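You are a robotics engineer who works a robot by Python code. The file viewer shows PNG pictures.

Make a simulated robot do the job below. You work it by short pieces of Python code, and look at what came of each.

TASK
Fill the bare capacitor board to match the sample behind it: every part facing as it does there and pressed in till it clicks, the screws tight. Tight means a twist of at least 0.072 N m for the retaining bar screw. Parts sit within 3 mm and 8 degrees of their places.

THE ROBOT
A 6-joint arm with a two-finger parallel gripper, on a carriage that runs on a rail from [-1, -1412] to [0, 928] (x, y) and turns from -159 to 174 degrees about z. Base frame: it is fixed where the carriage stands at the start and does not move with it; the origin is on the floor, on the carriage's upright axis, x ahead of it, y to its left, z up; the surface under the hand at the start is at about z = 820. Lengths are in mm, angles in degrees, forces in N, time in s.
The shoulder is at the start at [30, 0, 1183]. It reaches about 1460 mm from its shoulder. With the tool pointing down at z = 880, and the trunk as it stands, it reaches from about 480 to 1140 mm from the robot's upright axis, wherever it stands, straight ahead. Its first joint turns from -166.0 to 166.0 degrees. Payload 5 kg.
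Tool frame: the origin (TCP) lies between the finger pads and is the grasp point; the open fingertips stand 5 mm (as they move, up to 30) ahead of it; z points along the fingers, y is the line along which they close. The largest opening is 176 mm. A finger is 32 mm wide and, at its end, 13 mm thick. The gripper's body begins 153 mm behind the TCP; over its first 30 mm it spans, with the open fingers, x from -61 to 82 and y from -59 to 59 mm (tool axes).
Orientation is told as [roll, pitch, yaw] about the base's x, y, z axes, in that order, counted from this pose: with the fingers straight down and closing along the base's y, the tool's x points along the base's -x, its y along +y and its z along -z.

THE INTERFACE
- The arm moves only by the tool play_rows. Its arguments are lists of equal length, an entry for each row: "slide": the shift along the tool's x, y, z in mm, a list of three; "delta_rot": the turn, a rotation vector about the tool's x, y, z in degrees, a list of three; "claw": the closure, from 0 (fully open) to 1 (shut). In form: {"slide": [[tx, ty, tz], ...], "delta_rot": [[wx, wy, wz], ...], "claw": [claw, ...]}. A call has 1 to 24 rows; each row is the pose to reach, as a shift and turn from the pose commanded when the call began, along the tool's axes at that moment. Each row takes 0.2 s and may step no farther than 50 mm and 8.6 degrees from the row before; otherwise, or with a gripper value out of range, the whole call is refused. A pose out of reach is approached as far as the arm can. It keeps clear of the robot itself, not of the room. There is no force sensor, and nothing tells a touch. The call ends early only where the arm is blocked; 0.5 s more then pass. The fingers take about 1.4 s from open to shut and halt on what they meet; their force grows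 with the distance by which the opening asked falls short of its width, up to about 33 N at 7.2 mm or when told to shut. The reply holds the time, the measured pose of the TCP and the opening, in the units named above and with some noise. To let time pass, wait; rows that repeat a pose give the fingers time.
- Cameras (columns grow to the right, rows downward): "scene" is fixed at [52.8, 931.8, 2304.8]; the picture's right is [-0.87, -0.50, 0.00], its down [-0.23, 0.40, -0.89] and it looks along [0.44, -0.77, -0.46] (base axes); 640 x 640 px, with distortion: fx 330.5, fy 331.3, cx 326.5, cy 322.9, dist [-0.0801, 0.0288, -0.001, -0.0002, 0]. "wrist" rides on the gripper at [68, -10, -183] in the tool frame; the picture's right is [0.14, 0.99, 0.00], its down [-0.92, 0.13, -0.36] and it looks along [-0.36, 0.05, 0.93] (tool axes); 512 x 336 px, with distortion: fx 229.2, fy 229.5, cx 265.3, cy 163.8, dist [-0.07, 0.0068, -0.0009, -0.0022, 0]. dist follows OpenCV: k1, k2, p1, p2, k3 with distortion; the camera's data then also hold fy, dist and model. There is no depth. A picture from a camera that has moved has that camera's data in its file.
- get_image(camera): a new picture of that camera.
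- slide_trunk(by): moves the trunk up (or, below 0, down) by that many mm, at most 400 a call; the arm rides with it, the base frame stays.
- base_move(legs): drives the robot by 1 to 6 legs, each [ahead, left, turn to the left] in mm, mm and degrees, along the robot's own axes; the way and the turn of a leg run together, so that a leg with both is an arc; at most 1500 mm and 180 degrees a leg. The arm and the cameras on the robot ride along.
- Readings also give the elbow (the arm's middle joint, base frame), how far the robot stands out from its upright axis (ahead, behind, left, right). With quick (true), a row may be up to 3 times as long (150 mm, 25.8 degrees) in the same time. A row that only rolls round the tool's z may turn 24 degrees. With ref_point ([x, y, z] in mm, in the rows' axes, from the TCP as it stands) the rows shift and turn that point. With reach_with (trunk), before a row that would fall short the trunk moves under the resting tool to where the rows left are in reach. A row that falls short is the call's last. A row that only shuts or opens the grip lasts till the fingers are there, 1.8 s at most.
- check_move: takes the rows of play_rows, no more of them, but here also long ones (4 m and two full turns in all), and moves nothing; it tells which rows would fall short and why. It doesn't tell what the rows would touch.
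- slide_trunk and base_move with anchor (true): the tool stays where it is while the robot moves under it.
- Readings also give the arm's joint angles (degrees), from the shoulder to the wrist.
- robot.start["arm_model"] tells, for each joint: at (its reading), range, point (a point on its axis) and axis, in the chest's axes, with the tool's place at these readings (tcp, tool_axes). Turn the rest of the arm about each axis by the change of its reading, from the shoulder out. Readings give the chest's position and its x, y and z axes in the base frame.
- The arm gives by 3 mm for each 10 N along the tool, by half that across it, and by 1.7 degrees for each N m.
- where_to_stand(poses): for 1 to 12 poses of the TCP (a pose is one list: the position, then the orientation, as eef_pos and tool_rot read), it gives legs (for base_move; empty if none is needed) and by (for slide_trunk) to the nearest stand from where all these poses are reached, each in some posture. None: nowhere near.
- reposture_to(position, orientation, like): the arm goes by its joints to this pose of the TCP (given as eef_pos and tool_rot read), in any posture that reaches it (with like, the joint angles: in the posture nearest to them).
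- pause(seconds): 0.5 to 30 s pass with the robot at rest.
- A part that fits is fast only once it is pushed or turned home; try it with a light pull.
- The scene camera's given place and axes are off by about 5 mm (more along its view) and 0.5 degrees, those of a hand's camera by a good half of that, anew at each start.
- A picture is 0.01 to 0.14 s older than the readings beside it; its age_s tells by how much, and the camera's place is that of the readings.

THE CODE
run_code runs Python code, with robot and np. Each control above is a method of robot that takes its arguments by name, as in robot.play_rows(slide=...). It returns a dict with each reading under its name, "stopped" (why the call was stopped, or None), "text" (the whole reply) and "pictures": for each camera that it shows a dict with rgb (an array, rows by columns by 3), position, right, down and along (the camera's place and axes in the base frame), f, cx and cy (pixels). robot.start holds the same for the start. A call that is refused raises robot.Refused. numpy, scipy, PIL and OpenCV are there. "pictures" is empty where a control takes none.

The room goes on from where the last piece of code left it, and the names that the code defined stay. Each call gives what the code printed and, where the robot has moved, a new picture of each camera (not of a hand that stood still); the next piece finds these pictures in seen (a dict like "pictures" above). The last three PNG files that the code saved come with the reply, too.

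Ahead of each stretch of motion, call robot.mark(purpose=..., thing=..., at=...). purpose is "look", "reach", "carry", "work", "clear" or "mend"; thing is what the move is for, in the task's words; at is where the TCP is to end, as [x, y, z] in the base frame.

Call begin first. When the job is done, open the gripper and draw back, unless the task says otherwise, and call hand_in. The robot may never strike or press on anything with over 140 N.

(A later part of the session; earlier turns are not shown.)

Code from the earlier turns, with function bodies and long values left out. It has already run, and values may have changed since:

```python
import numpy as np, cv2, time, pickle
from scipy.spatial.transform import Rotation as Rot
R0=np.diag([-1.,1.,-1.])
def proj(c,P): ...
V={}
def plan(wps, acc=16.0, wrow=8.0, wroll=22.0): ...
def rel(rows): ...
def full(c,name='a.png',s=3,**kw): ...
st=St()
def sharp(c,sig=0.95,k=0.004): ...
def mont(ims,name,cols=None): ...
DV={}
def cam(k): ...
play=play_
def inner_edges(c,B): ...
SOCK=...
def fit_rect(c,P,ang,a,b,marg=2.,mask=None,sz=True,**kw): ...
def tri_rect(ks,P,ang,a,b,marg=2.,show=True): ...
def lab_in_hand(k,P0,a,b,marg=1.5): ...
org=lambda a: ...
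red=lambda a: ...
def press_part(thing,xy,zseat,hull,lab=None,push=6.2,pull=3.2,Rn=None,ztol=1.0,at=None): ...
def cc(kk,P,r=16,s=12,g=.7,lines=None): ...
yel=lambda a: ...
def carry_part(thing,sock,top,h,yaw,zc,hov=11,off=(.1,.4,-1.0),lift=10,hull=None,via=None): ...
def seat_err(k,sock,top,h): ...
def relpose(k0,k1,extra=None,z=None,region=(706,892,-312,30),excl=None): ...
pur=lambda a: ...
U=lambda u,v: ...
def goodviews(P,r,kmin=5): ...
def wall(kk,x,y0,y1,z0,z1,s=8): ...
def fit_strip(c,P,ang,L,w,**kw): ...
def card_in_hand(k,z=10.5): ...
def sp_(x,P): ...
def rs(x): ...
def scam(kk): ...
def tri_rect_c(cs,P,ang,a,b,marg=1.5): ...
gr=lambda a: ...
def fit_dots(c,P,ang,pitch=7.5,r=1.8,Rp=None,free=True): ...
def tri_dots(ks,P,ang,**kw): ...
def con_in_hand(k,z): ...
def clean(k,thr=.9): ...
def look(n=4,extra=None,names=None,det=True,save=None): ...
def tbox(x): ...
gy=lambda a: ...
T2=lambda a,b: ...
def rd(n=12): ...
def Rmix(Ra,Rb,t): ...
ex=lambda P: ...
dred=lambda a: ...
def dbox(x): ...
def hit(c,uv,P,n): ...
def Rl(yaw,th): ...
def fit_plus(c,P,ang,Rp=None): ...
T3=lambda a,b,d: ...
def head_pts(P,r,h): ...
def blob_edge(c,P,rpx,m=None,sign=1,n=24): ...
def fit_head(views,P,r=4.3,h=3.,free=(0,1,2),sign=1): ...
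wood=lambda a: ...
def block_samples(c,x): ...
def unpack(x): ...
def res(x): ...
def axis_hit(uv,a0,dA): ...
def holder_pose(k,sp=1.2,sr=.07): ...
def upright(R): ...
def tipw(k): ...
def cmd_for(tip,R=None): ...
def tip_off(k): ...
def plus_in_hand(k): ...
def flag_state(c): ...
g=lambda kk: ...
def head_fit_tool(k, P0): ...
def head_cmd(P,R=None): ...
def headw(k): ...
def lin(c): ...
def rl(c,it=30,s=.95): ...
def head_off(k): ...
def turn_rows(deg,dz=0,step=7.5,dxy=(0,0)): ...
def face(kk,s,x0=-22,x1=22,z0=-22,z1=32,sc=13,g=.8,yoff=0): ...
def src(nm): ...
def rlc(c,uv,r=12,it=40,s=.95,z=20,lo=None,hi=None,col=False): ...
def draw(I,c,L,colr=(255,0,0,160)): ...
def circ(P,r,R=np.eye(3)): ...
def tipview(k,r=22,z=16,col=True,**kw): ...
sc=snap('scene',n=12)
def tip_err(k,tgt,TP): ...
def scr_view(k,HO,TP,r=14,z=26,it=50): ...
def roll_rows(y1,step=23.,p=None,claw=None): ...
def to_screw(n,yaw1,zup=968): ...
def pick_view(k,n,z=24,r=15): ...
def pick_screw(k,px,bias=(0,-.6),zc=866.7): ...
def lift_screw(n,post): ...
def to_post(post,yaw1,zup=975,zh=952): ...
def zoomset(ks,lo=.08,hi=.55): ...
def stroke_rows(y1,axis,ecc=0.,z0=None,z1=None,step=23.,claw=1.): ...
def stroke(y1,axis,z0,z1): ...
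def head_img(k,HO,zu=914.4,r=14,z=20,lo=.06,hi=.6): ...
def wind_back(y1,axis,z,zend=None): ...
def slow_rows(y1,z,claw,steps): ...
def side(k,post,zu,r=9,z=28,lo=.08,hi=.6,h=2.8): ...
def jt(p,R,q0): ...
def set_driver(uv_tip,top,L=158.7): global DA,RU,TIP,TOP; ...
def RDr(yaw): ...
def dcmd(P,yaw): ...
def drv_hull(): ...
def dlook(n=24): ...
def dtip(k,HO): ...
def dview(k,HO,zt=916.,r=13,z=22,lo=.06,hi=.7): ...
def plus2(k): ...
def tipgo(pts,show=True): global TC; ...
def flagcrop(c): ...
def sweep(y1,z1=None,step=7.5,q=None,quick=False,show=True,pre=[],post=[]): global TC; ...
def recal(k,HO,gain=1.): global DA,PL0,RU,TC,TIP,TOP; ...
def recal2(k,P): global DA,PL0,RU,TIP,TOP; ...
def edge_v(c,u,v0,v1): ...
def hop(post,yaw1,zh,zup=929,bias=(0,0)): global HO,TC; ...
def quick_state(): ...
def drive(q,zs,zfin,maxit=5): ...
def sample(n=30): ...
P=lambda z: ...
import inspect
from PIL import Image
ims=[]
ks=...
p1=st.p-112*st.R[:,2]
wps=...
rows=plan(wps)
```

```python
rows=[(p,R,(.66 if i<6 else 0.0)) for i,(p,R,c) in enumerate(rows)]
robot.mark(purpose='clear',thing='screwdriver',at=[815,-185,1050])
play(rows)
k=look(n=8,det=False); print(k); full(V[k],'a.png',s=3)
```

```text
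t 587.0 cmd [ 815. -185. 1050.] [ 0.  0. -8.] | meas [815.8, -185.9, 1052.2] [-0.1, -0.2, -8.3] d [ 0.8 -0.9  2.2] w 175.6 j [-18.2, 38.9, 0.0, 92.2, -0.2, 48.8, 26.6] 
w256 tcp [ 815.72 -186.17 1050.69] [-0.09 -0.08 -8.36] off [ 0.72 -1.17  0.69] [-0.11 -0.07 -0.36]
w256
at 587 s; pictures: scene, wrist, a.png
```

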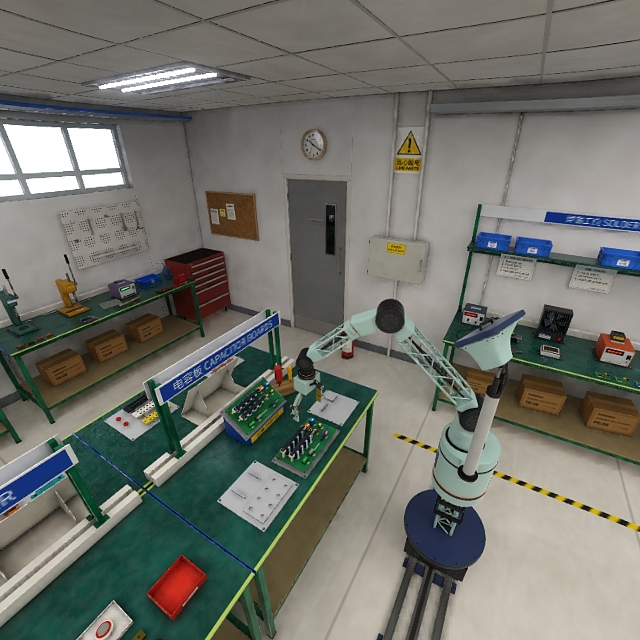

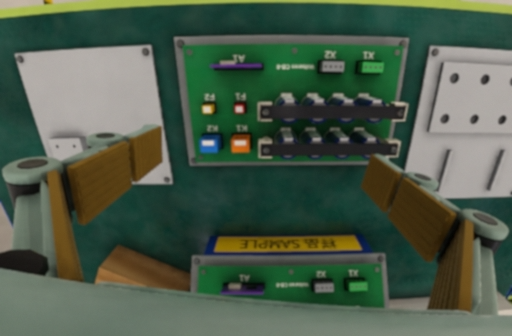

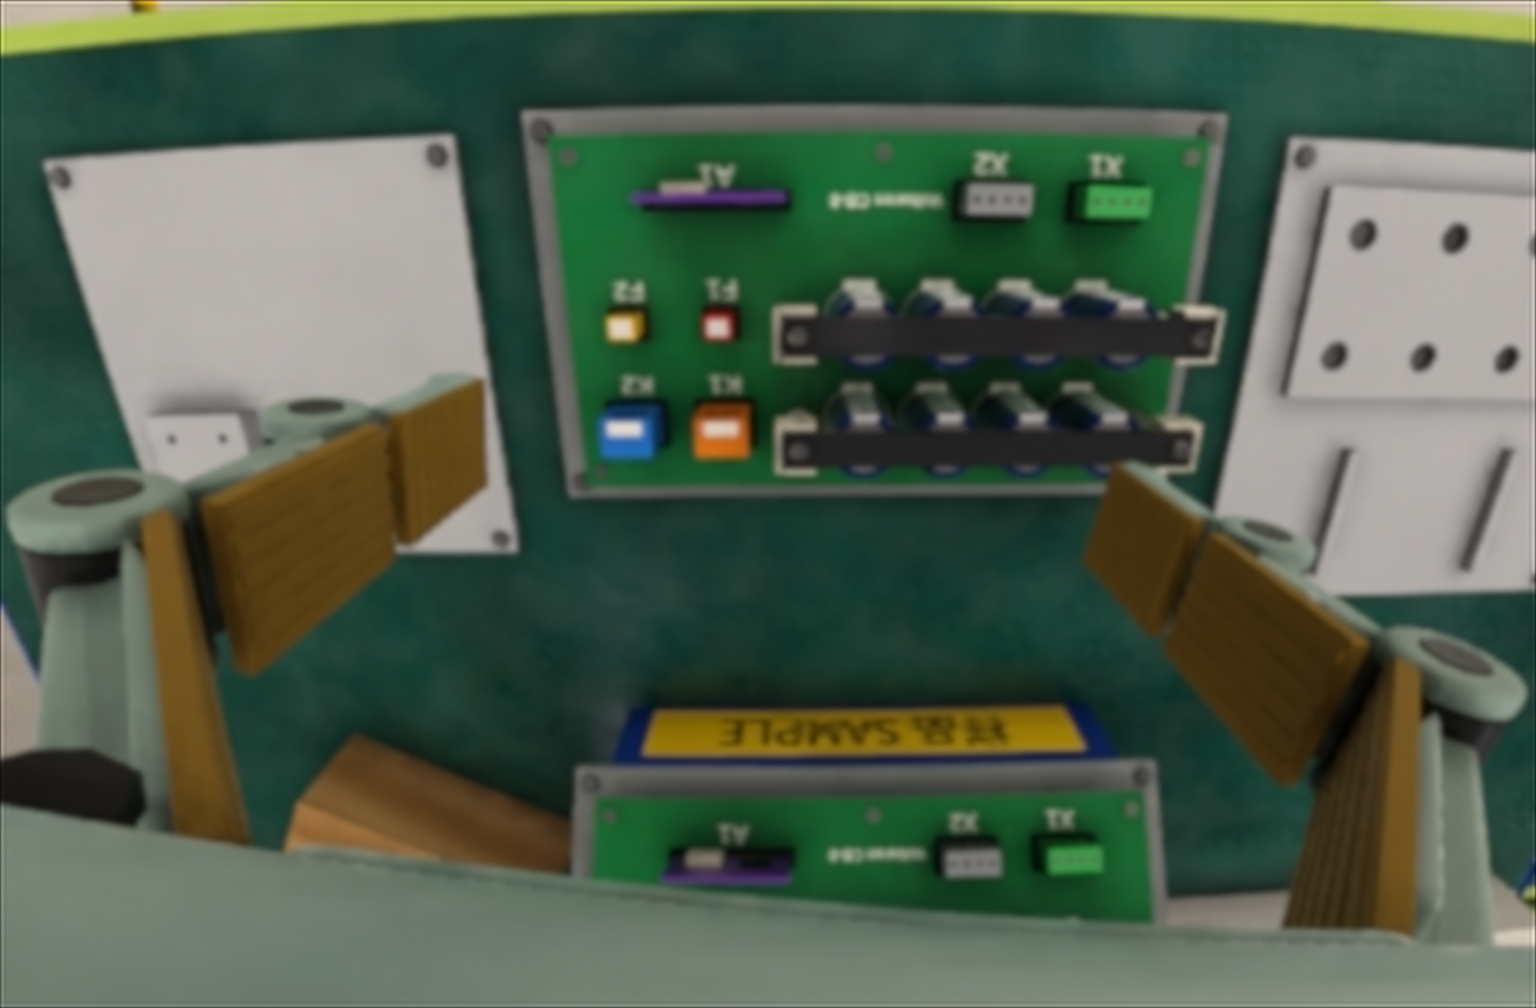

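```python
k=look(n=12); 
c=cam(k)
def up(c,box,s):
    im=sharp(c)
    im=im if isinstance(im,Image.Image) else Image.fromarray(np.clip(im,0,255).astype(np.uint8))
    return im.crop(box).resize(((box[2]-box[0])*s,(box[3]-box[1])*s),Image.LANCZOS).rotate(180)
up(V[k],(165,25,420,175),6).save('/tmp/a.png')
up(V['w2'],(90,0,470,240),4).save('/tmp/b.png')
sc=np.mean([robot.get_image(camera='scene')['pictures']['scene']['rgb'].astype(float) for _ in range(6)],0)
Image.fromarray(sc.astype(np.uint8)).crop((205,340,375,540)).resize((1020,1200),Image.LANCZOS).save('/tmp/c.png')
```

```text
w257 n 16 dv [-0.14  0.03  0.26 -0.04  0.   -0.03] sd [0.23 0.23 0.24] rms 0.15 []
w257 tcp [ 815.58 -186.14 1050.95] [-0.14 -0.09 -8.39] off [ 0.58 -1.14  0.95] [-0.15 -0.07 -0.39]
Traceback (most recent call last):
  File "code293", line 7, in <module>
    up(V[k],(165,25,420,175),6).save('/tmp/a.png')
    ~~^^^^^^^^^^^^^^^^^^^^^^^^^
  File "code293", line 5, in up
    im=im if isinstance(im,Image.Image) else Image.fromarray(np.clip(im,0,255).astype(np.uint8))
                                                             ~~~~~~~^^^^^^^^^^
TypeError: '>=' not supported between instances of 'dict' and 'int'
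at 587 s; pictures: none, as the robot has not moved
```

```python
def up(c,box,s):
    im=Image.fromarray(np.clip(sharp(c)['rgb'],0,255).astype(np.uint8))
    return im.crop(box).resize(((box[2]-box[0])*s,(box[3]-box[1])*s),Image.LANCZOS).rotate(180)
up(V[k],(165,25,420,175),6).save('/tmp/a.png')
up(V['w2'],(90,0,470,240),4).save('/tmp/b.png')
sc=np.mean([robot.get_image(camera='scene')['pictures']['scene']['rgb'].astype(float) for _ in range(6)],0)
Image.fromarray(sc.astype(np.uint8)).crop((205,340,375,540)).resize((1020,1200),Image.LANCZOS).save('/tmp/c.png')
```

```text
at 587 s; pictures: a.png, b.png, c.png
```

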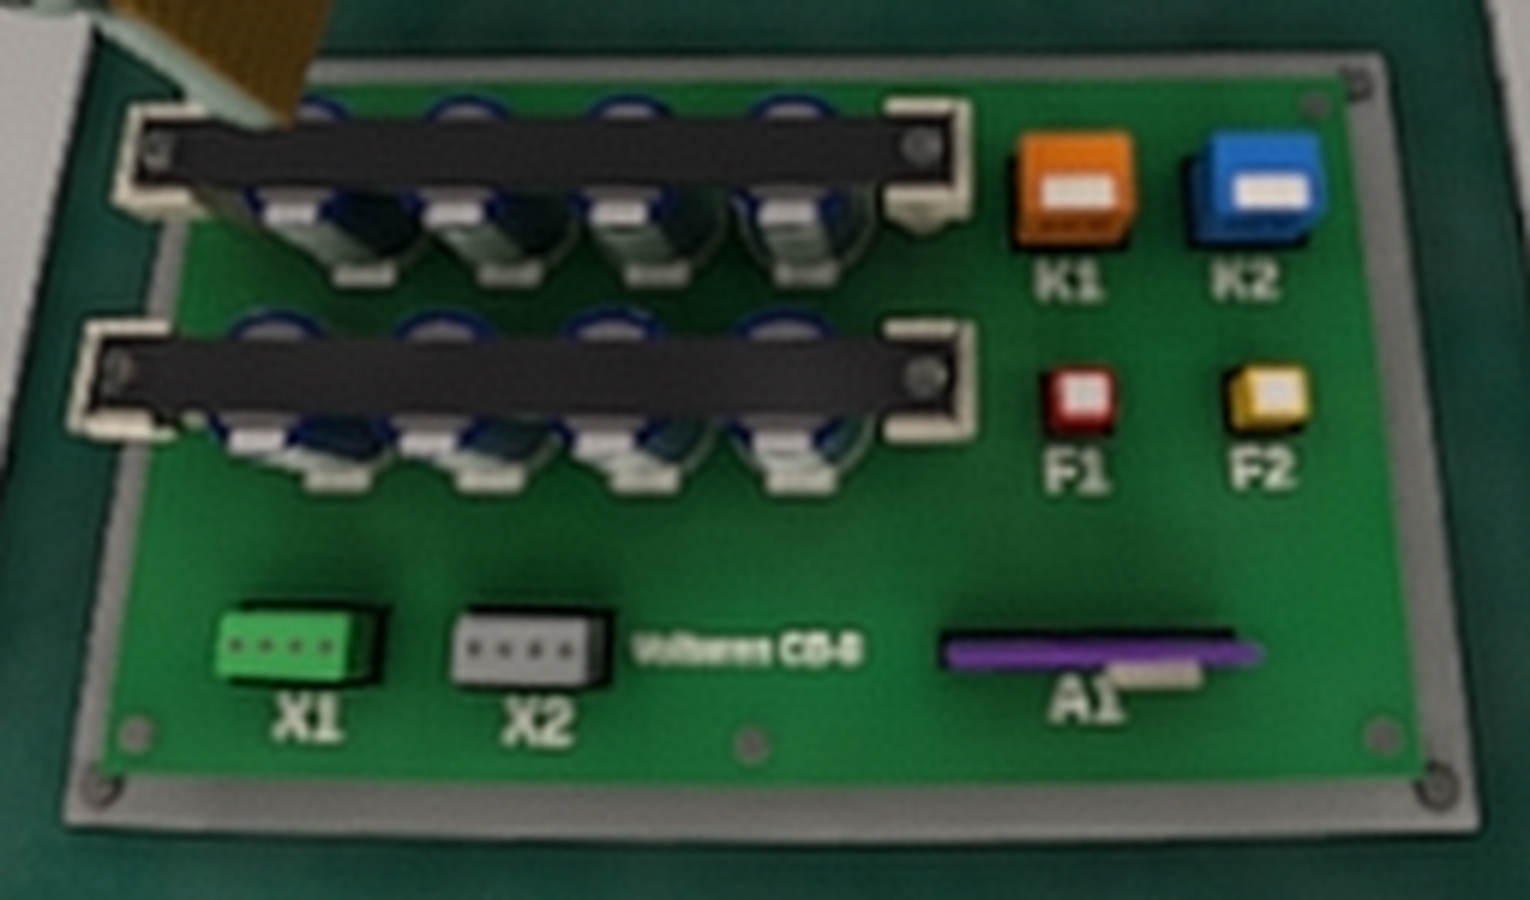

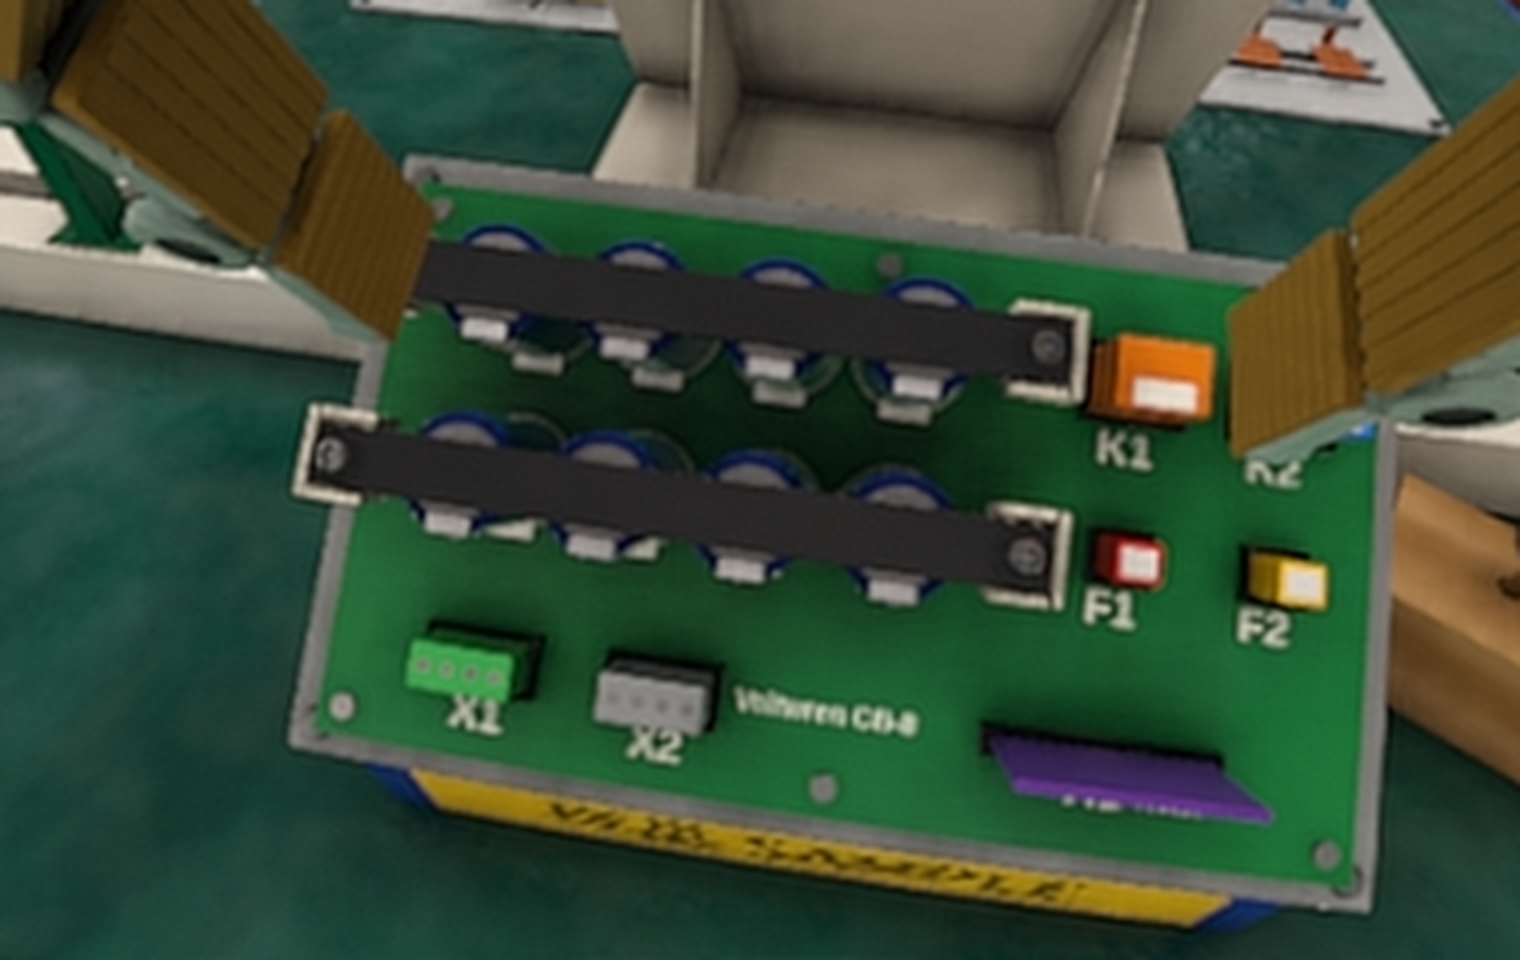

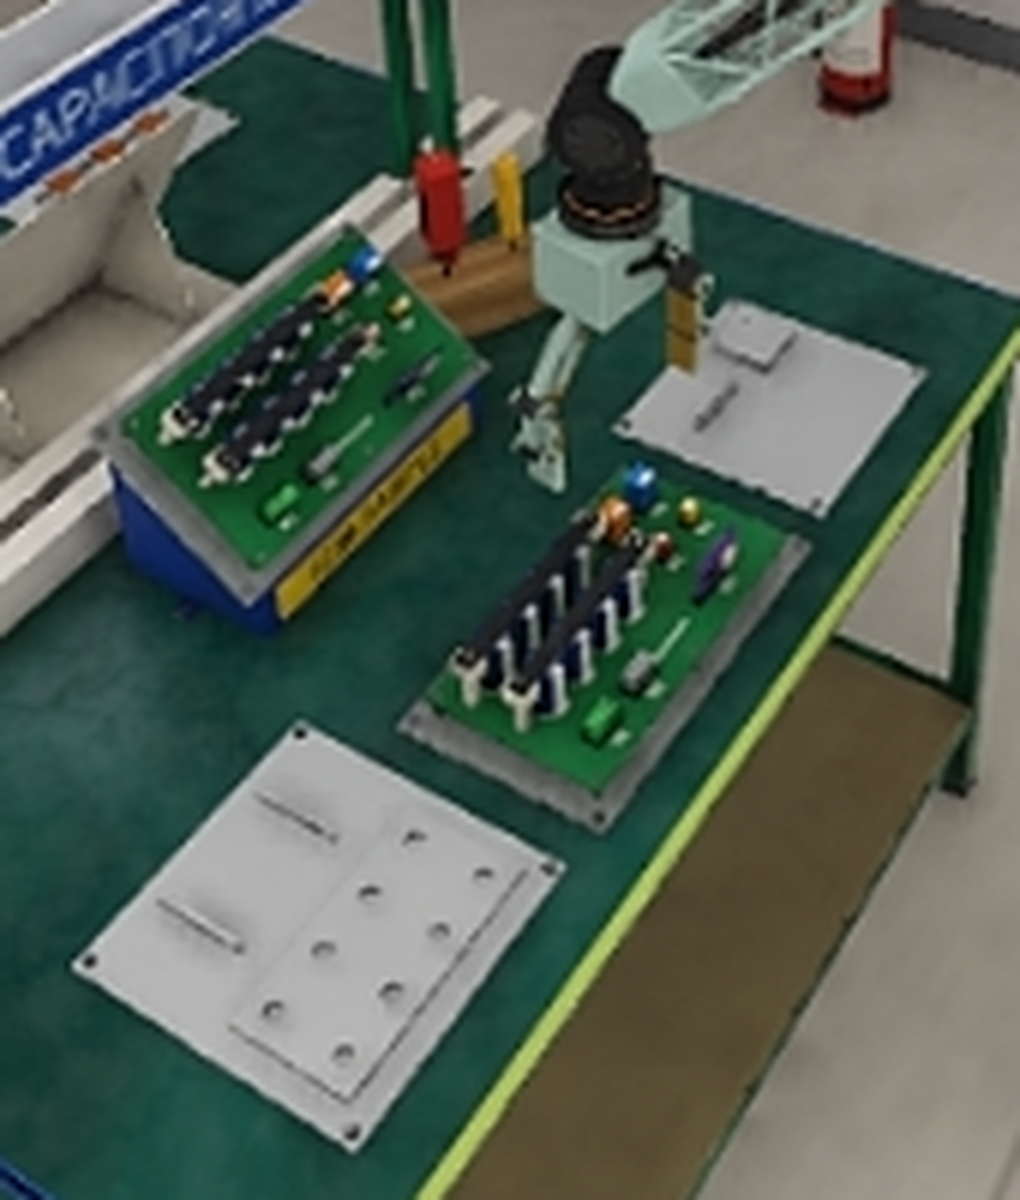

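```python
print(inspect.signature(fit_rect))
for nm,P,a,b,ks in (('K1',np.r_[SOCK['K1'][0]-6,SOCK['K1'][1],888],18,9,['w257','w213','w231']),('K2',np.r_[SOCK['K2'][0]-6,SOCK['K2'][1],888],18,9,['w257','w213','w231']),
                 ('F1',np.r_[SOCK['F1'],876.3],10,10,['w257','w226','w229']),('F2',np.r_[SOCK['F2'],876.3],10,10,['w257','w213','w226'])):
    print(nm,[np.round(proj(cam(kk),P)).tolist() for kk in ks],end=' ')
    try: tri_rect(ks,P,90,a,b)
    except Exception as e: print('err',e)
for nm in ('X1','X2'):
    print(nm,end=' '); tri_dots(['w257','w229','w231','w246'],np.r_[SOCK[nm],874.5],90,free=False)
c=cam('w257'); ims=[rlc(c,uv,r=20,z=12,col=True,it=30,lo=0.03,hi=.55) for uv in ((331,67),(371,67),(237,64),(323,286),(357,285),(243,289))]
mont(ims,'a.png',cols=3)
```

```text
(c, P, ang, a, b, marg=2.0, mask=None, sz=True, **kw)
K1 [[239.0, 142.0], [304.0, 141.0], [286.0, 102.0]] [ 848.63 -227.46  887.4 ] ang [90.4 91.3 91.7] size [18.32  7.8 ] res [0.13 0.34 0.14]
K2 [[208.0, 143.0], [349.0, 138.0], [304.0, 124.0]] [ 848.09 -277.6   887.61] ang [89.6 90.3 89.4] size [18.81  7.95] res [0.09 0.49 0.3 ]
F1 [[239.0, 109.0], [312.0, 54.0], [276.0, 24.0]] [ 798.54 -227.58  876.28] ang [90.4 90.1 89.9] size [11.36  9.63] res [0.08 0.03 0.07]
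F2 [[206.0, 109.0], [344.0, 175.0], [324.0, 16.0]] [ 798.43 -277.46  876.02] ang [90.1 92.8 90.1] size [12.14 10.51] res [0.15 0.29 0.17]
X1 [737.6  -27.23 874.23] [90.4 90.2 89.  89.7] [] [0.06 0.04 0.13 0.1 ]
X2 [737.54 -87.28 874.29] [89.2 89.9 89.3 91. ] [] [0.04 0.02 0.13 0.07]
at 587 s; pictures: a.png
```

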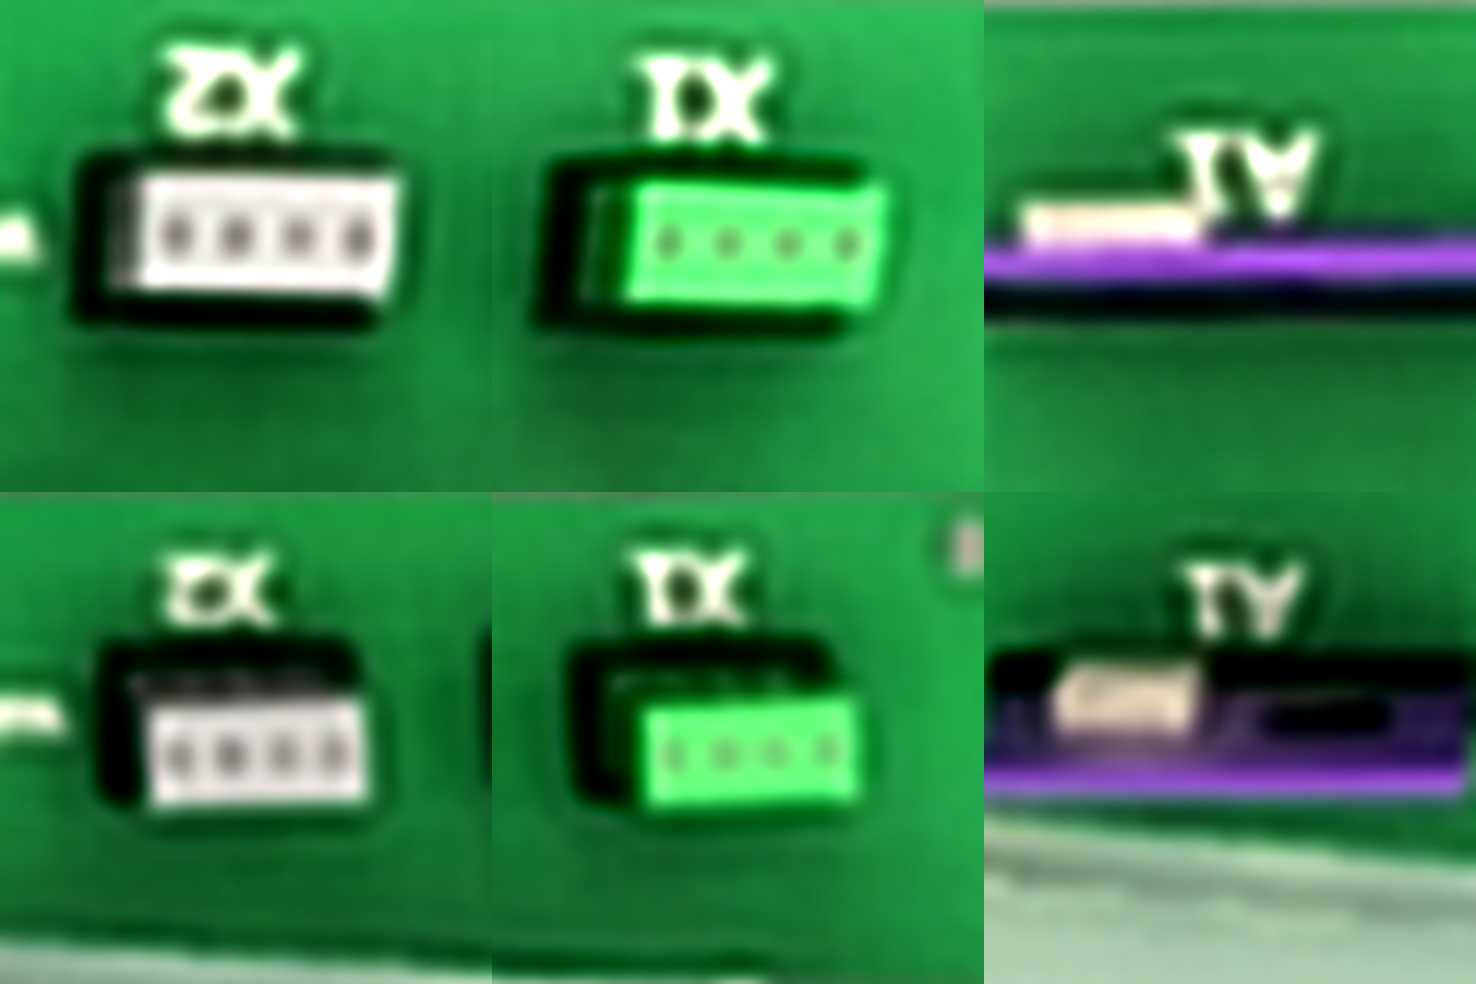

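```python
ims=[]
for kk in ('w231','w246','w208','w221','w213'):
    c=cam(kk)
    for nm in ('X1','X2'):
        uv=proj(c,np.r_[SOCK[nm][0]+6,SOCK[nm][1],867.])
        if 20<uv[0]<490 and 20<uv[1]<300: ims.append(rlc(c,uv,r=17,z=10,col=True,it=30,lo=0.03,hi=.42)); print(kk,nm,np.round(uv))
c=cam('w257')
for uv in ((323,283),(357,282)): ims.append(rlc(c,uv,r=17,z=10,col=True,it=30,lo=0.03,hi=.42))
mont(ims,'a.png',cols=4)
```

```text
w231 X1 [142.  41.]
w231 X2 [176.  72.]
w246 X1 [206.  92.]
w246 X2 [213. 123.]
w208 X1 [218. 212.]
w208 X2 [250. 240.]
w221 X1 [ 97. 130.]
w221 X2 [143. 160.]
w213 X1 [160. 220.]
w213 X2 [202. 218.]
at 587 s; pictures: a.png
```

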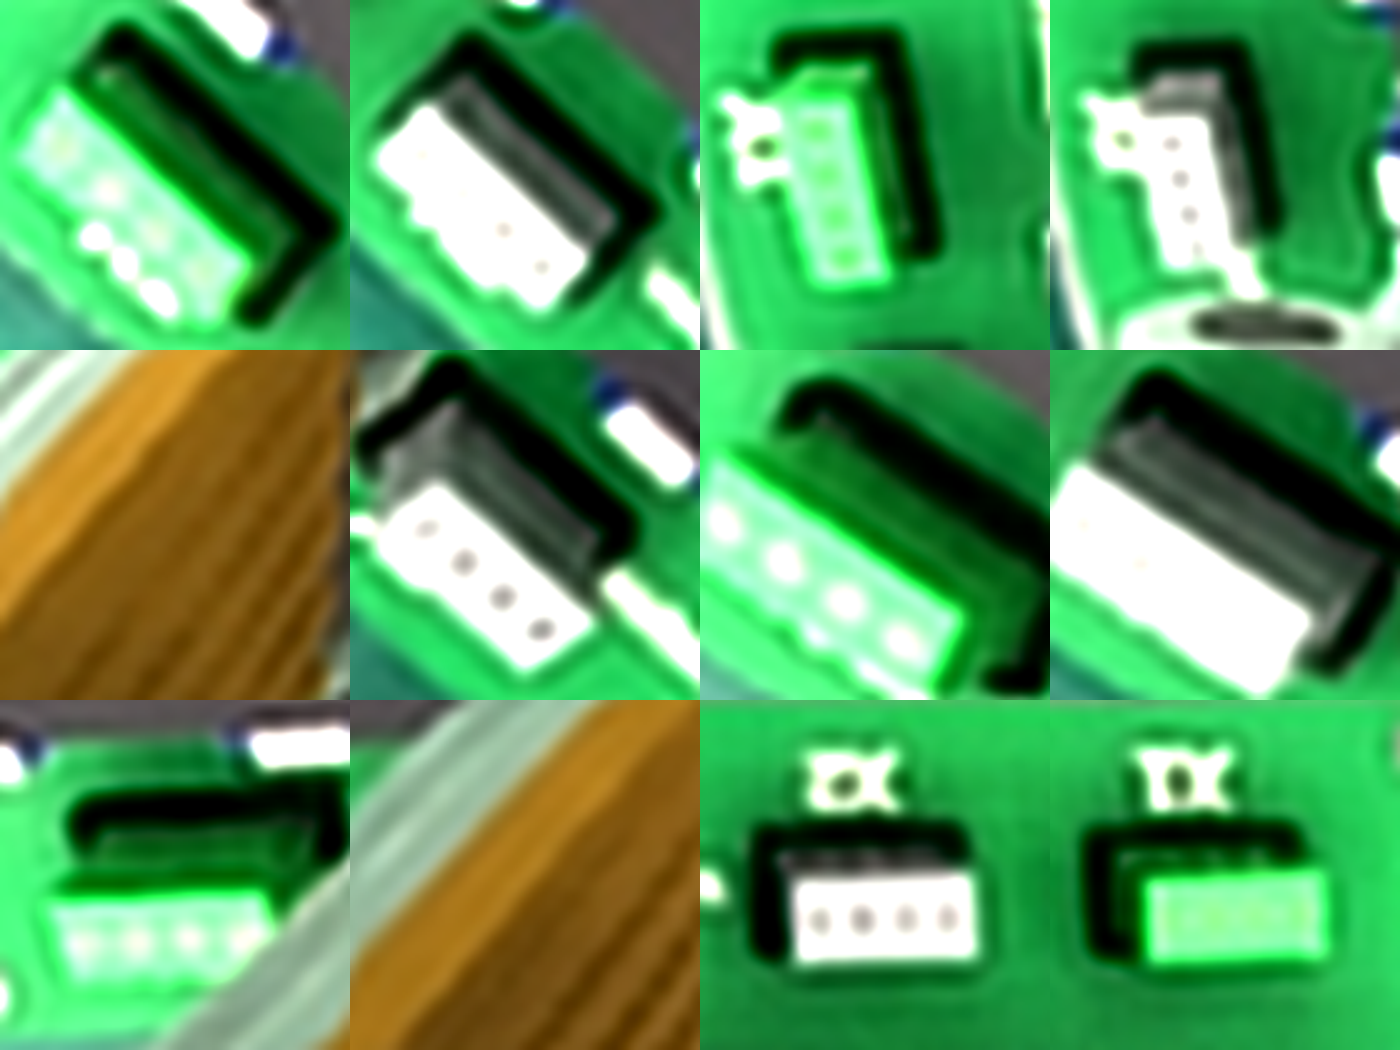

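Request:
hand_in()

```text
Handed in.
```

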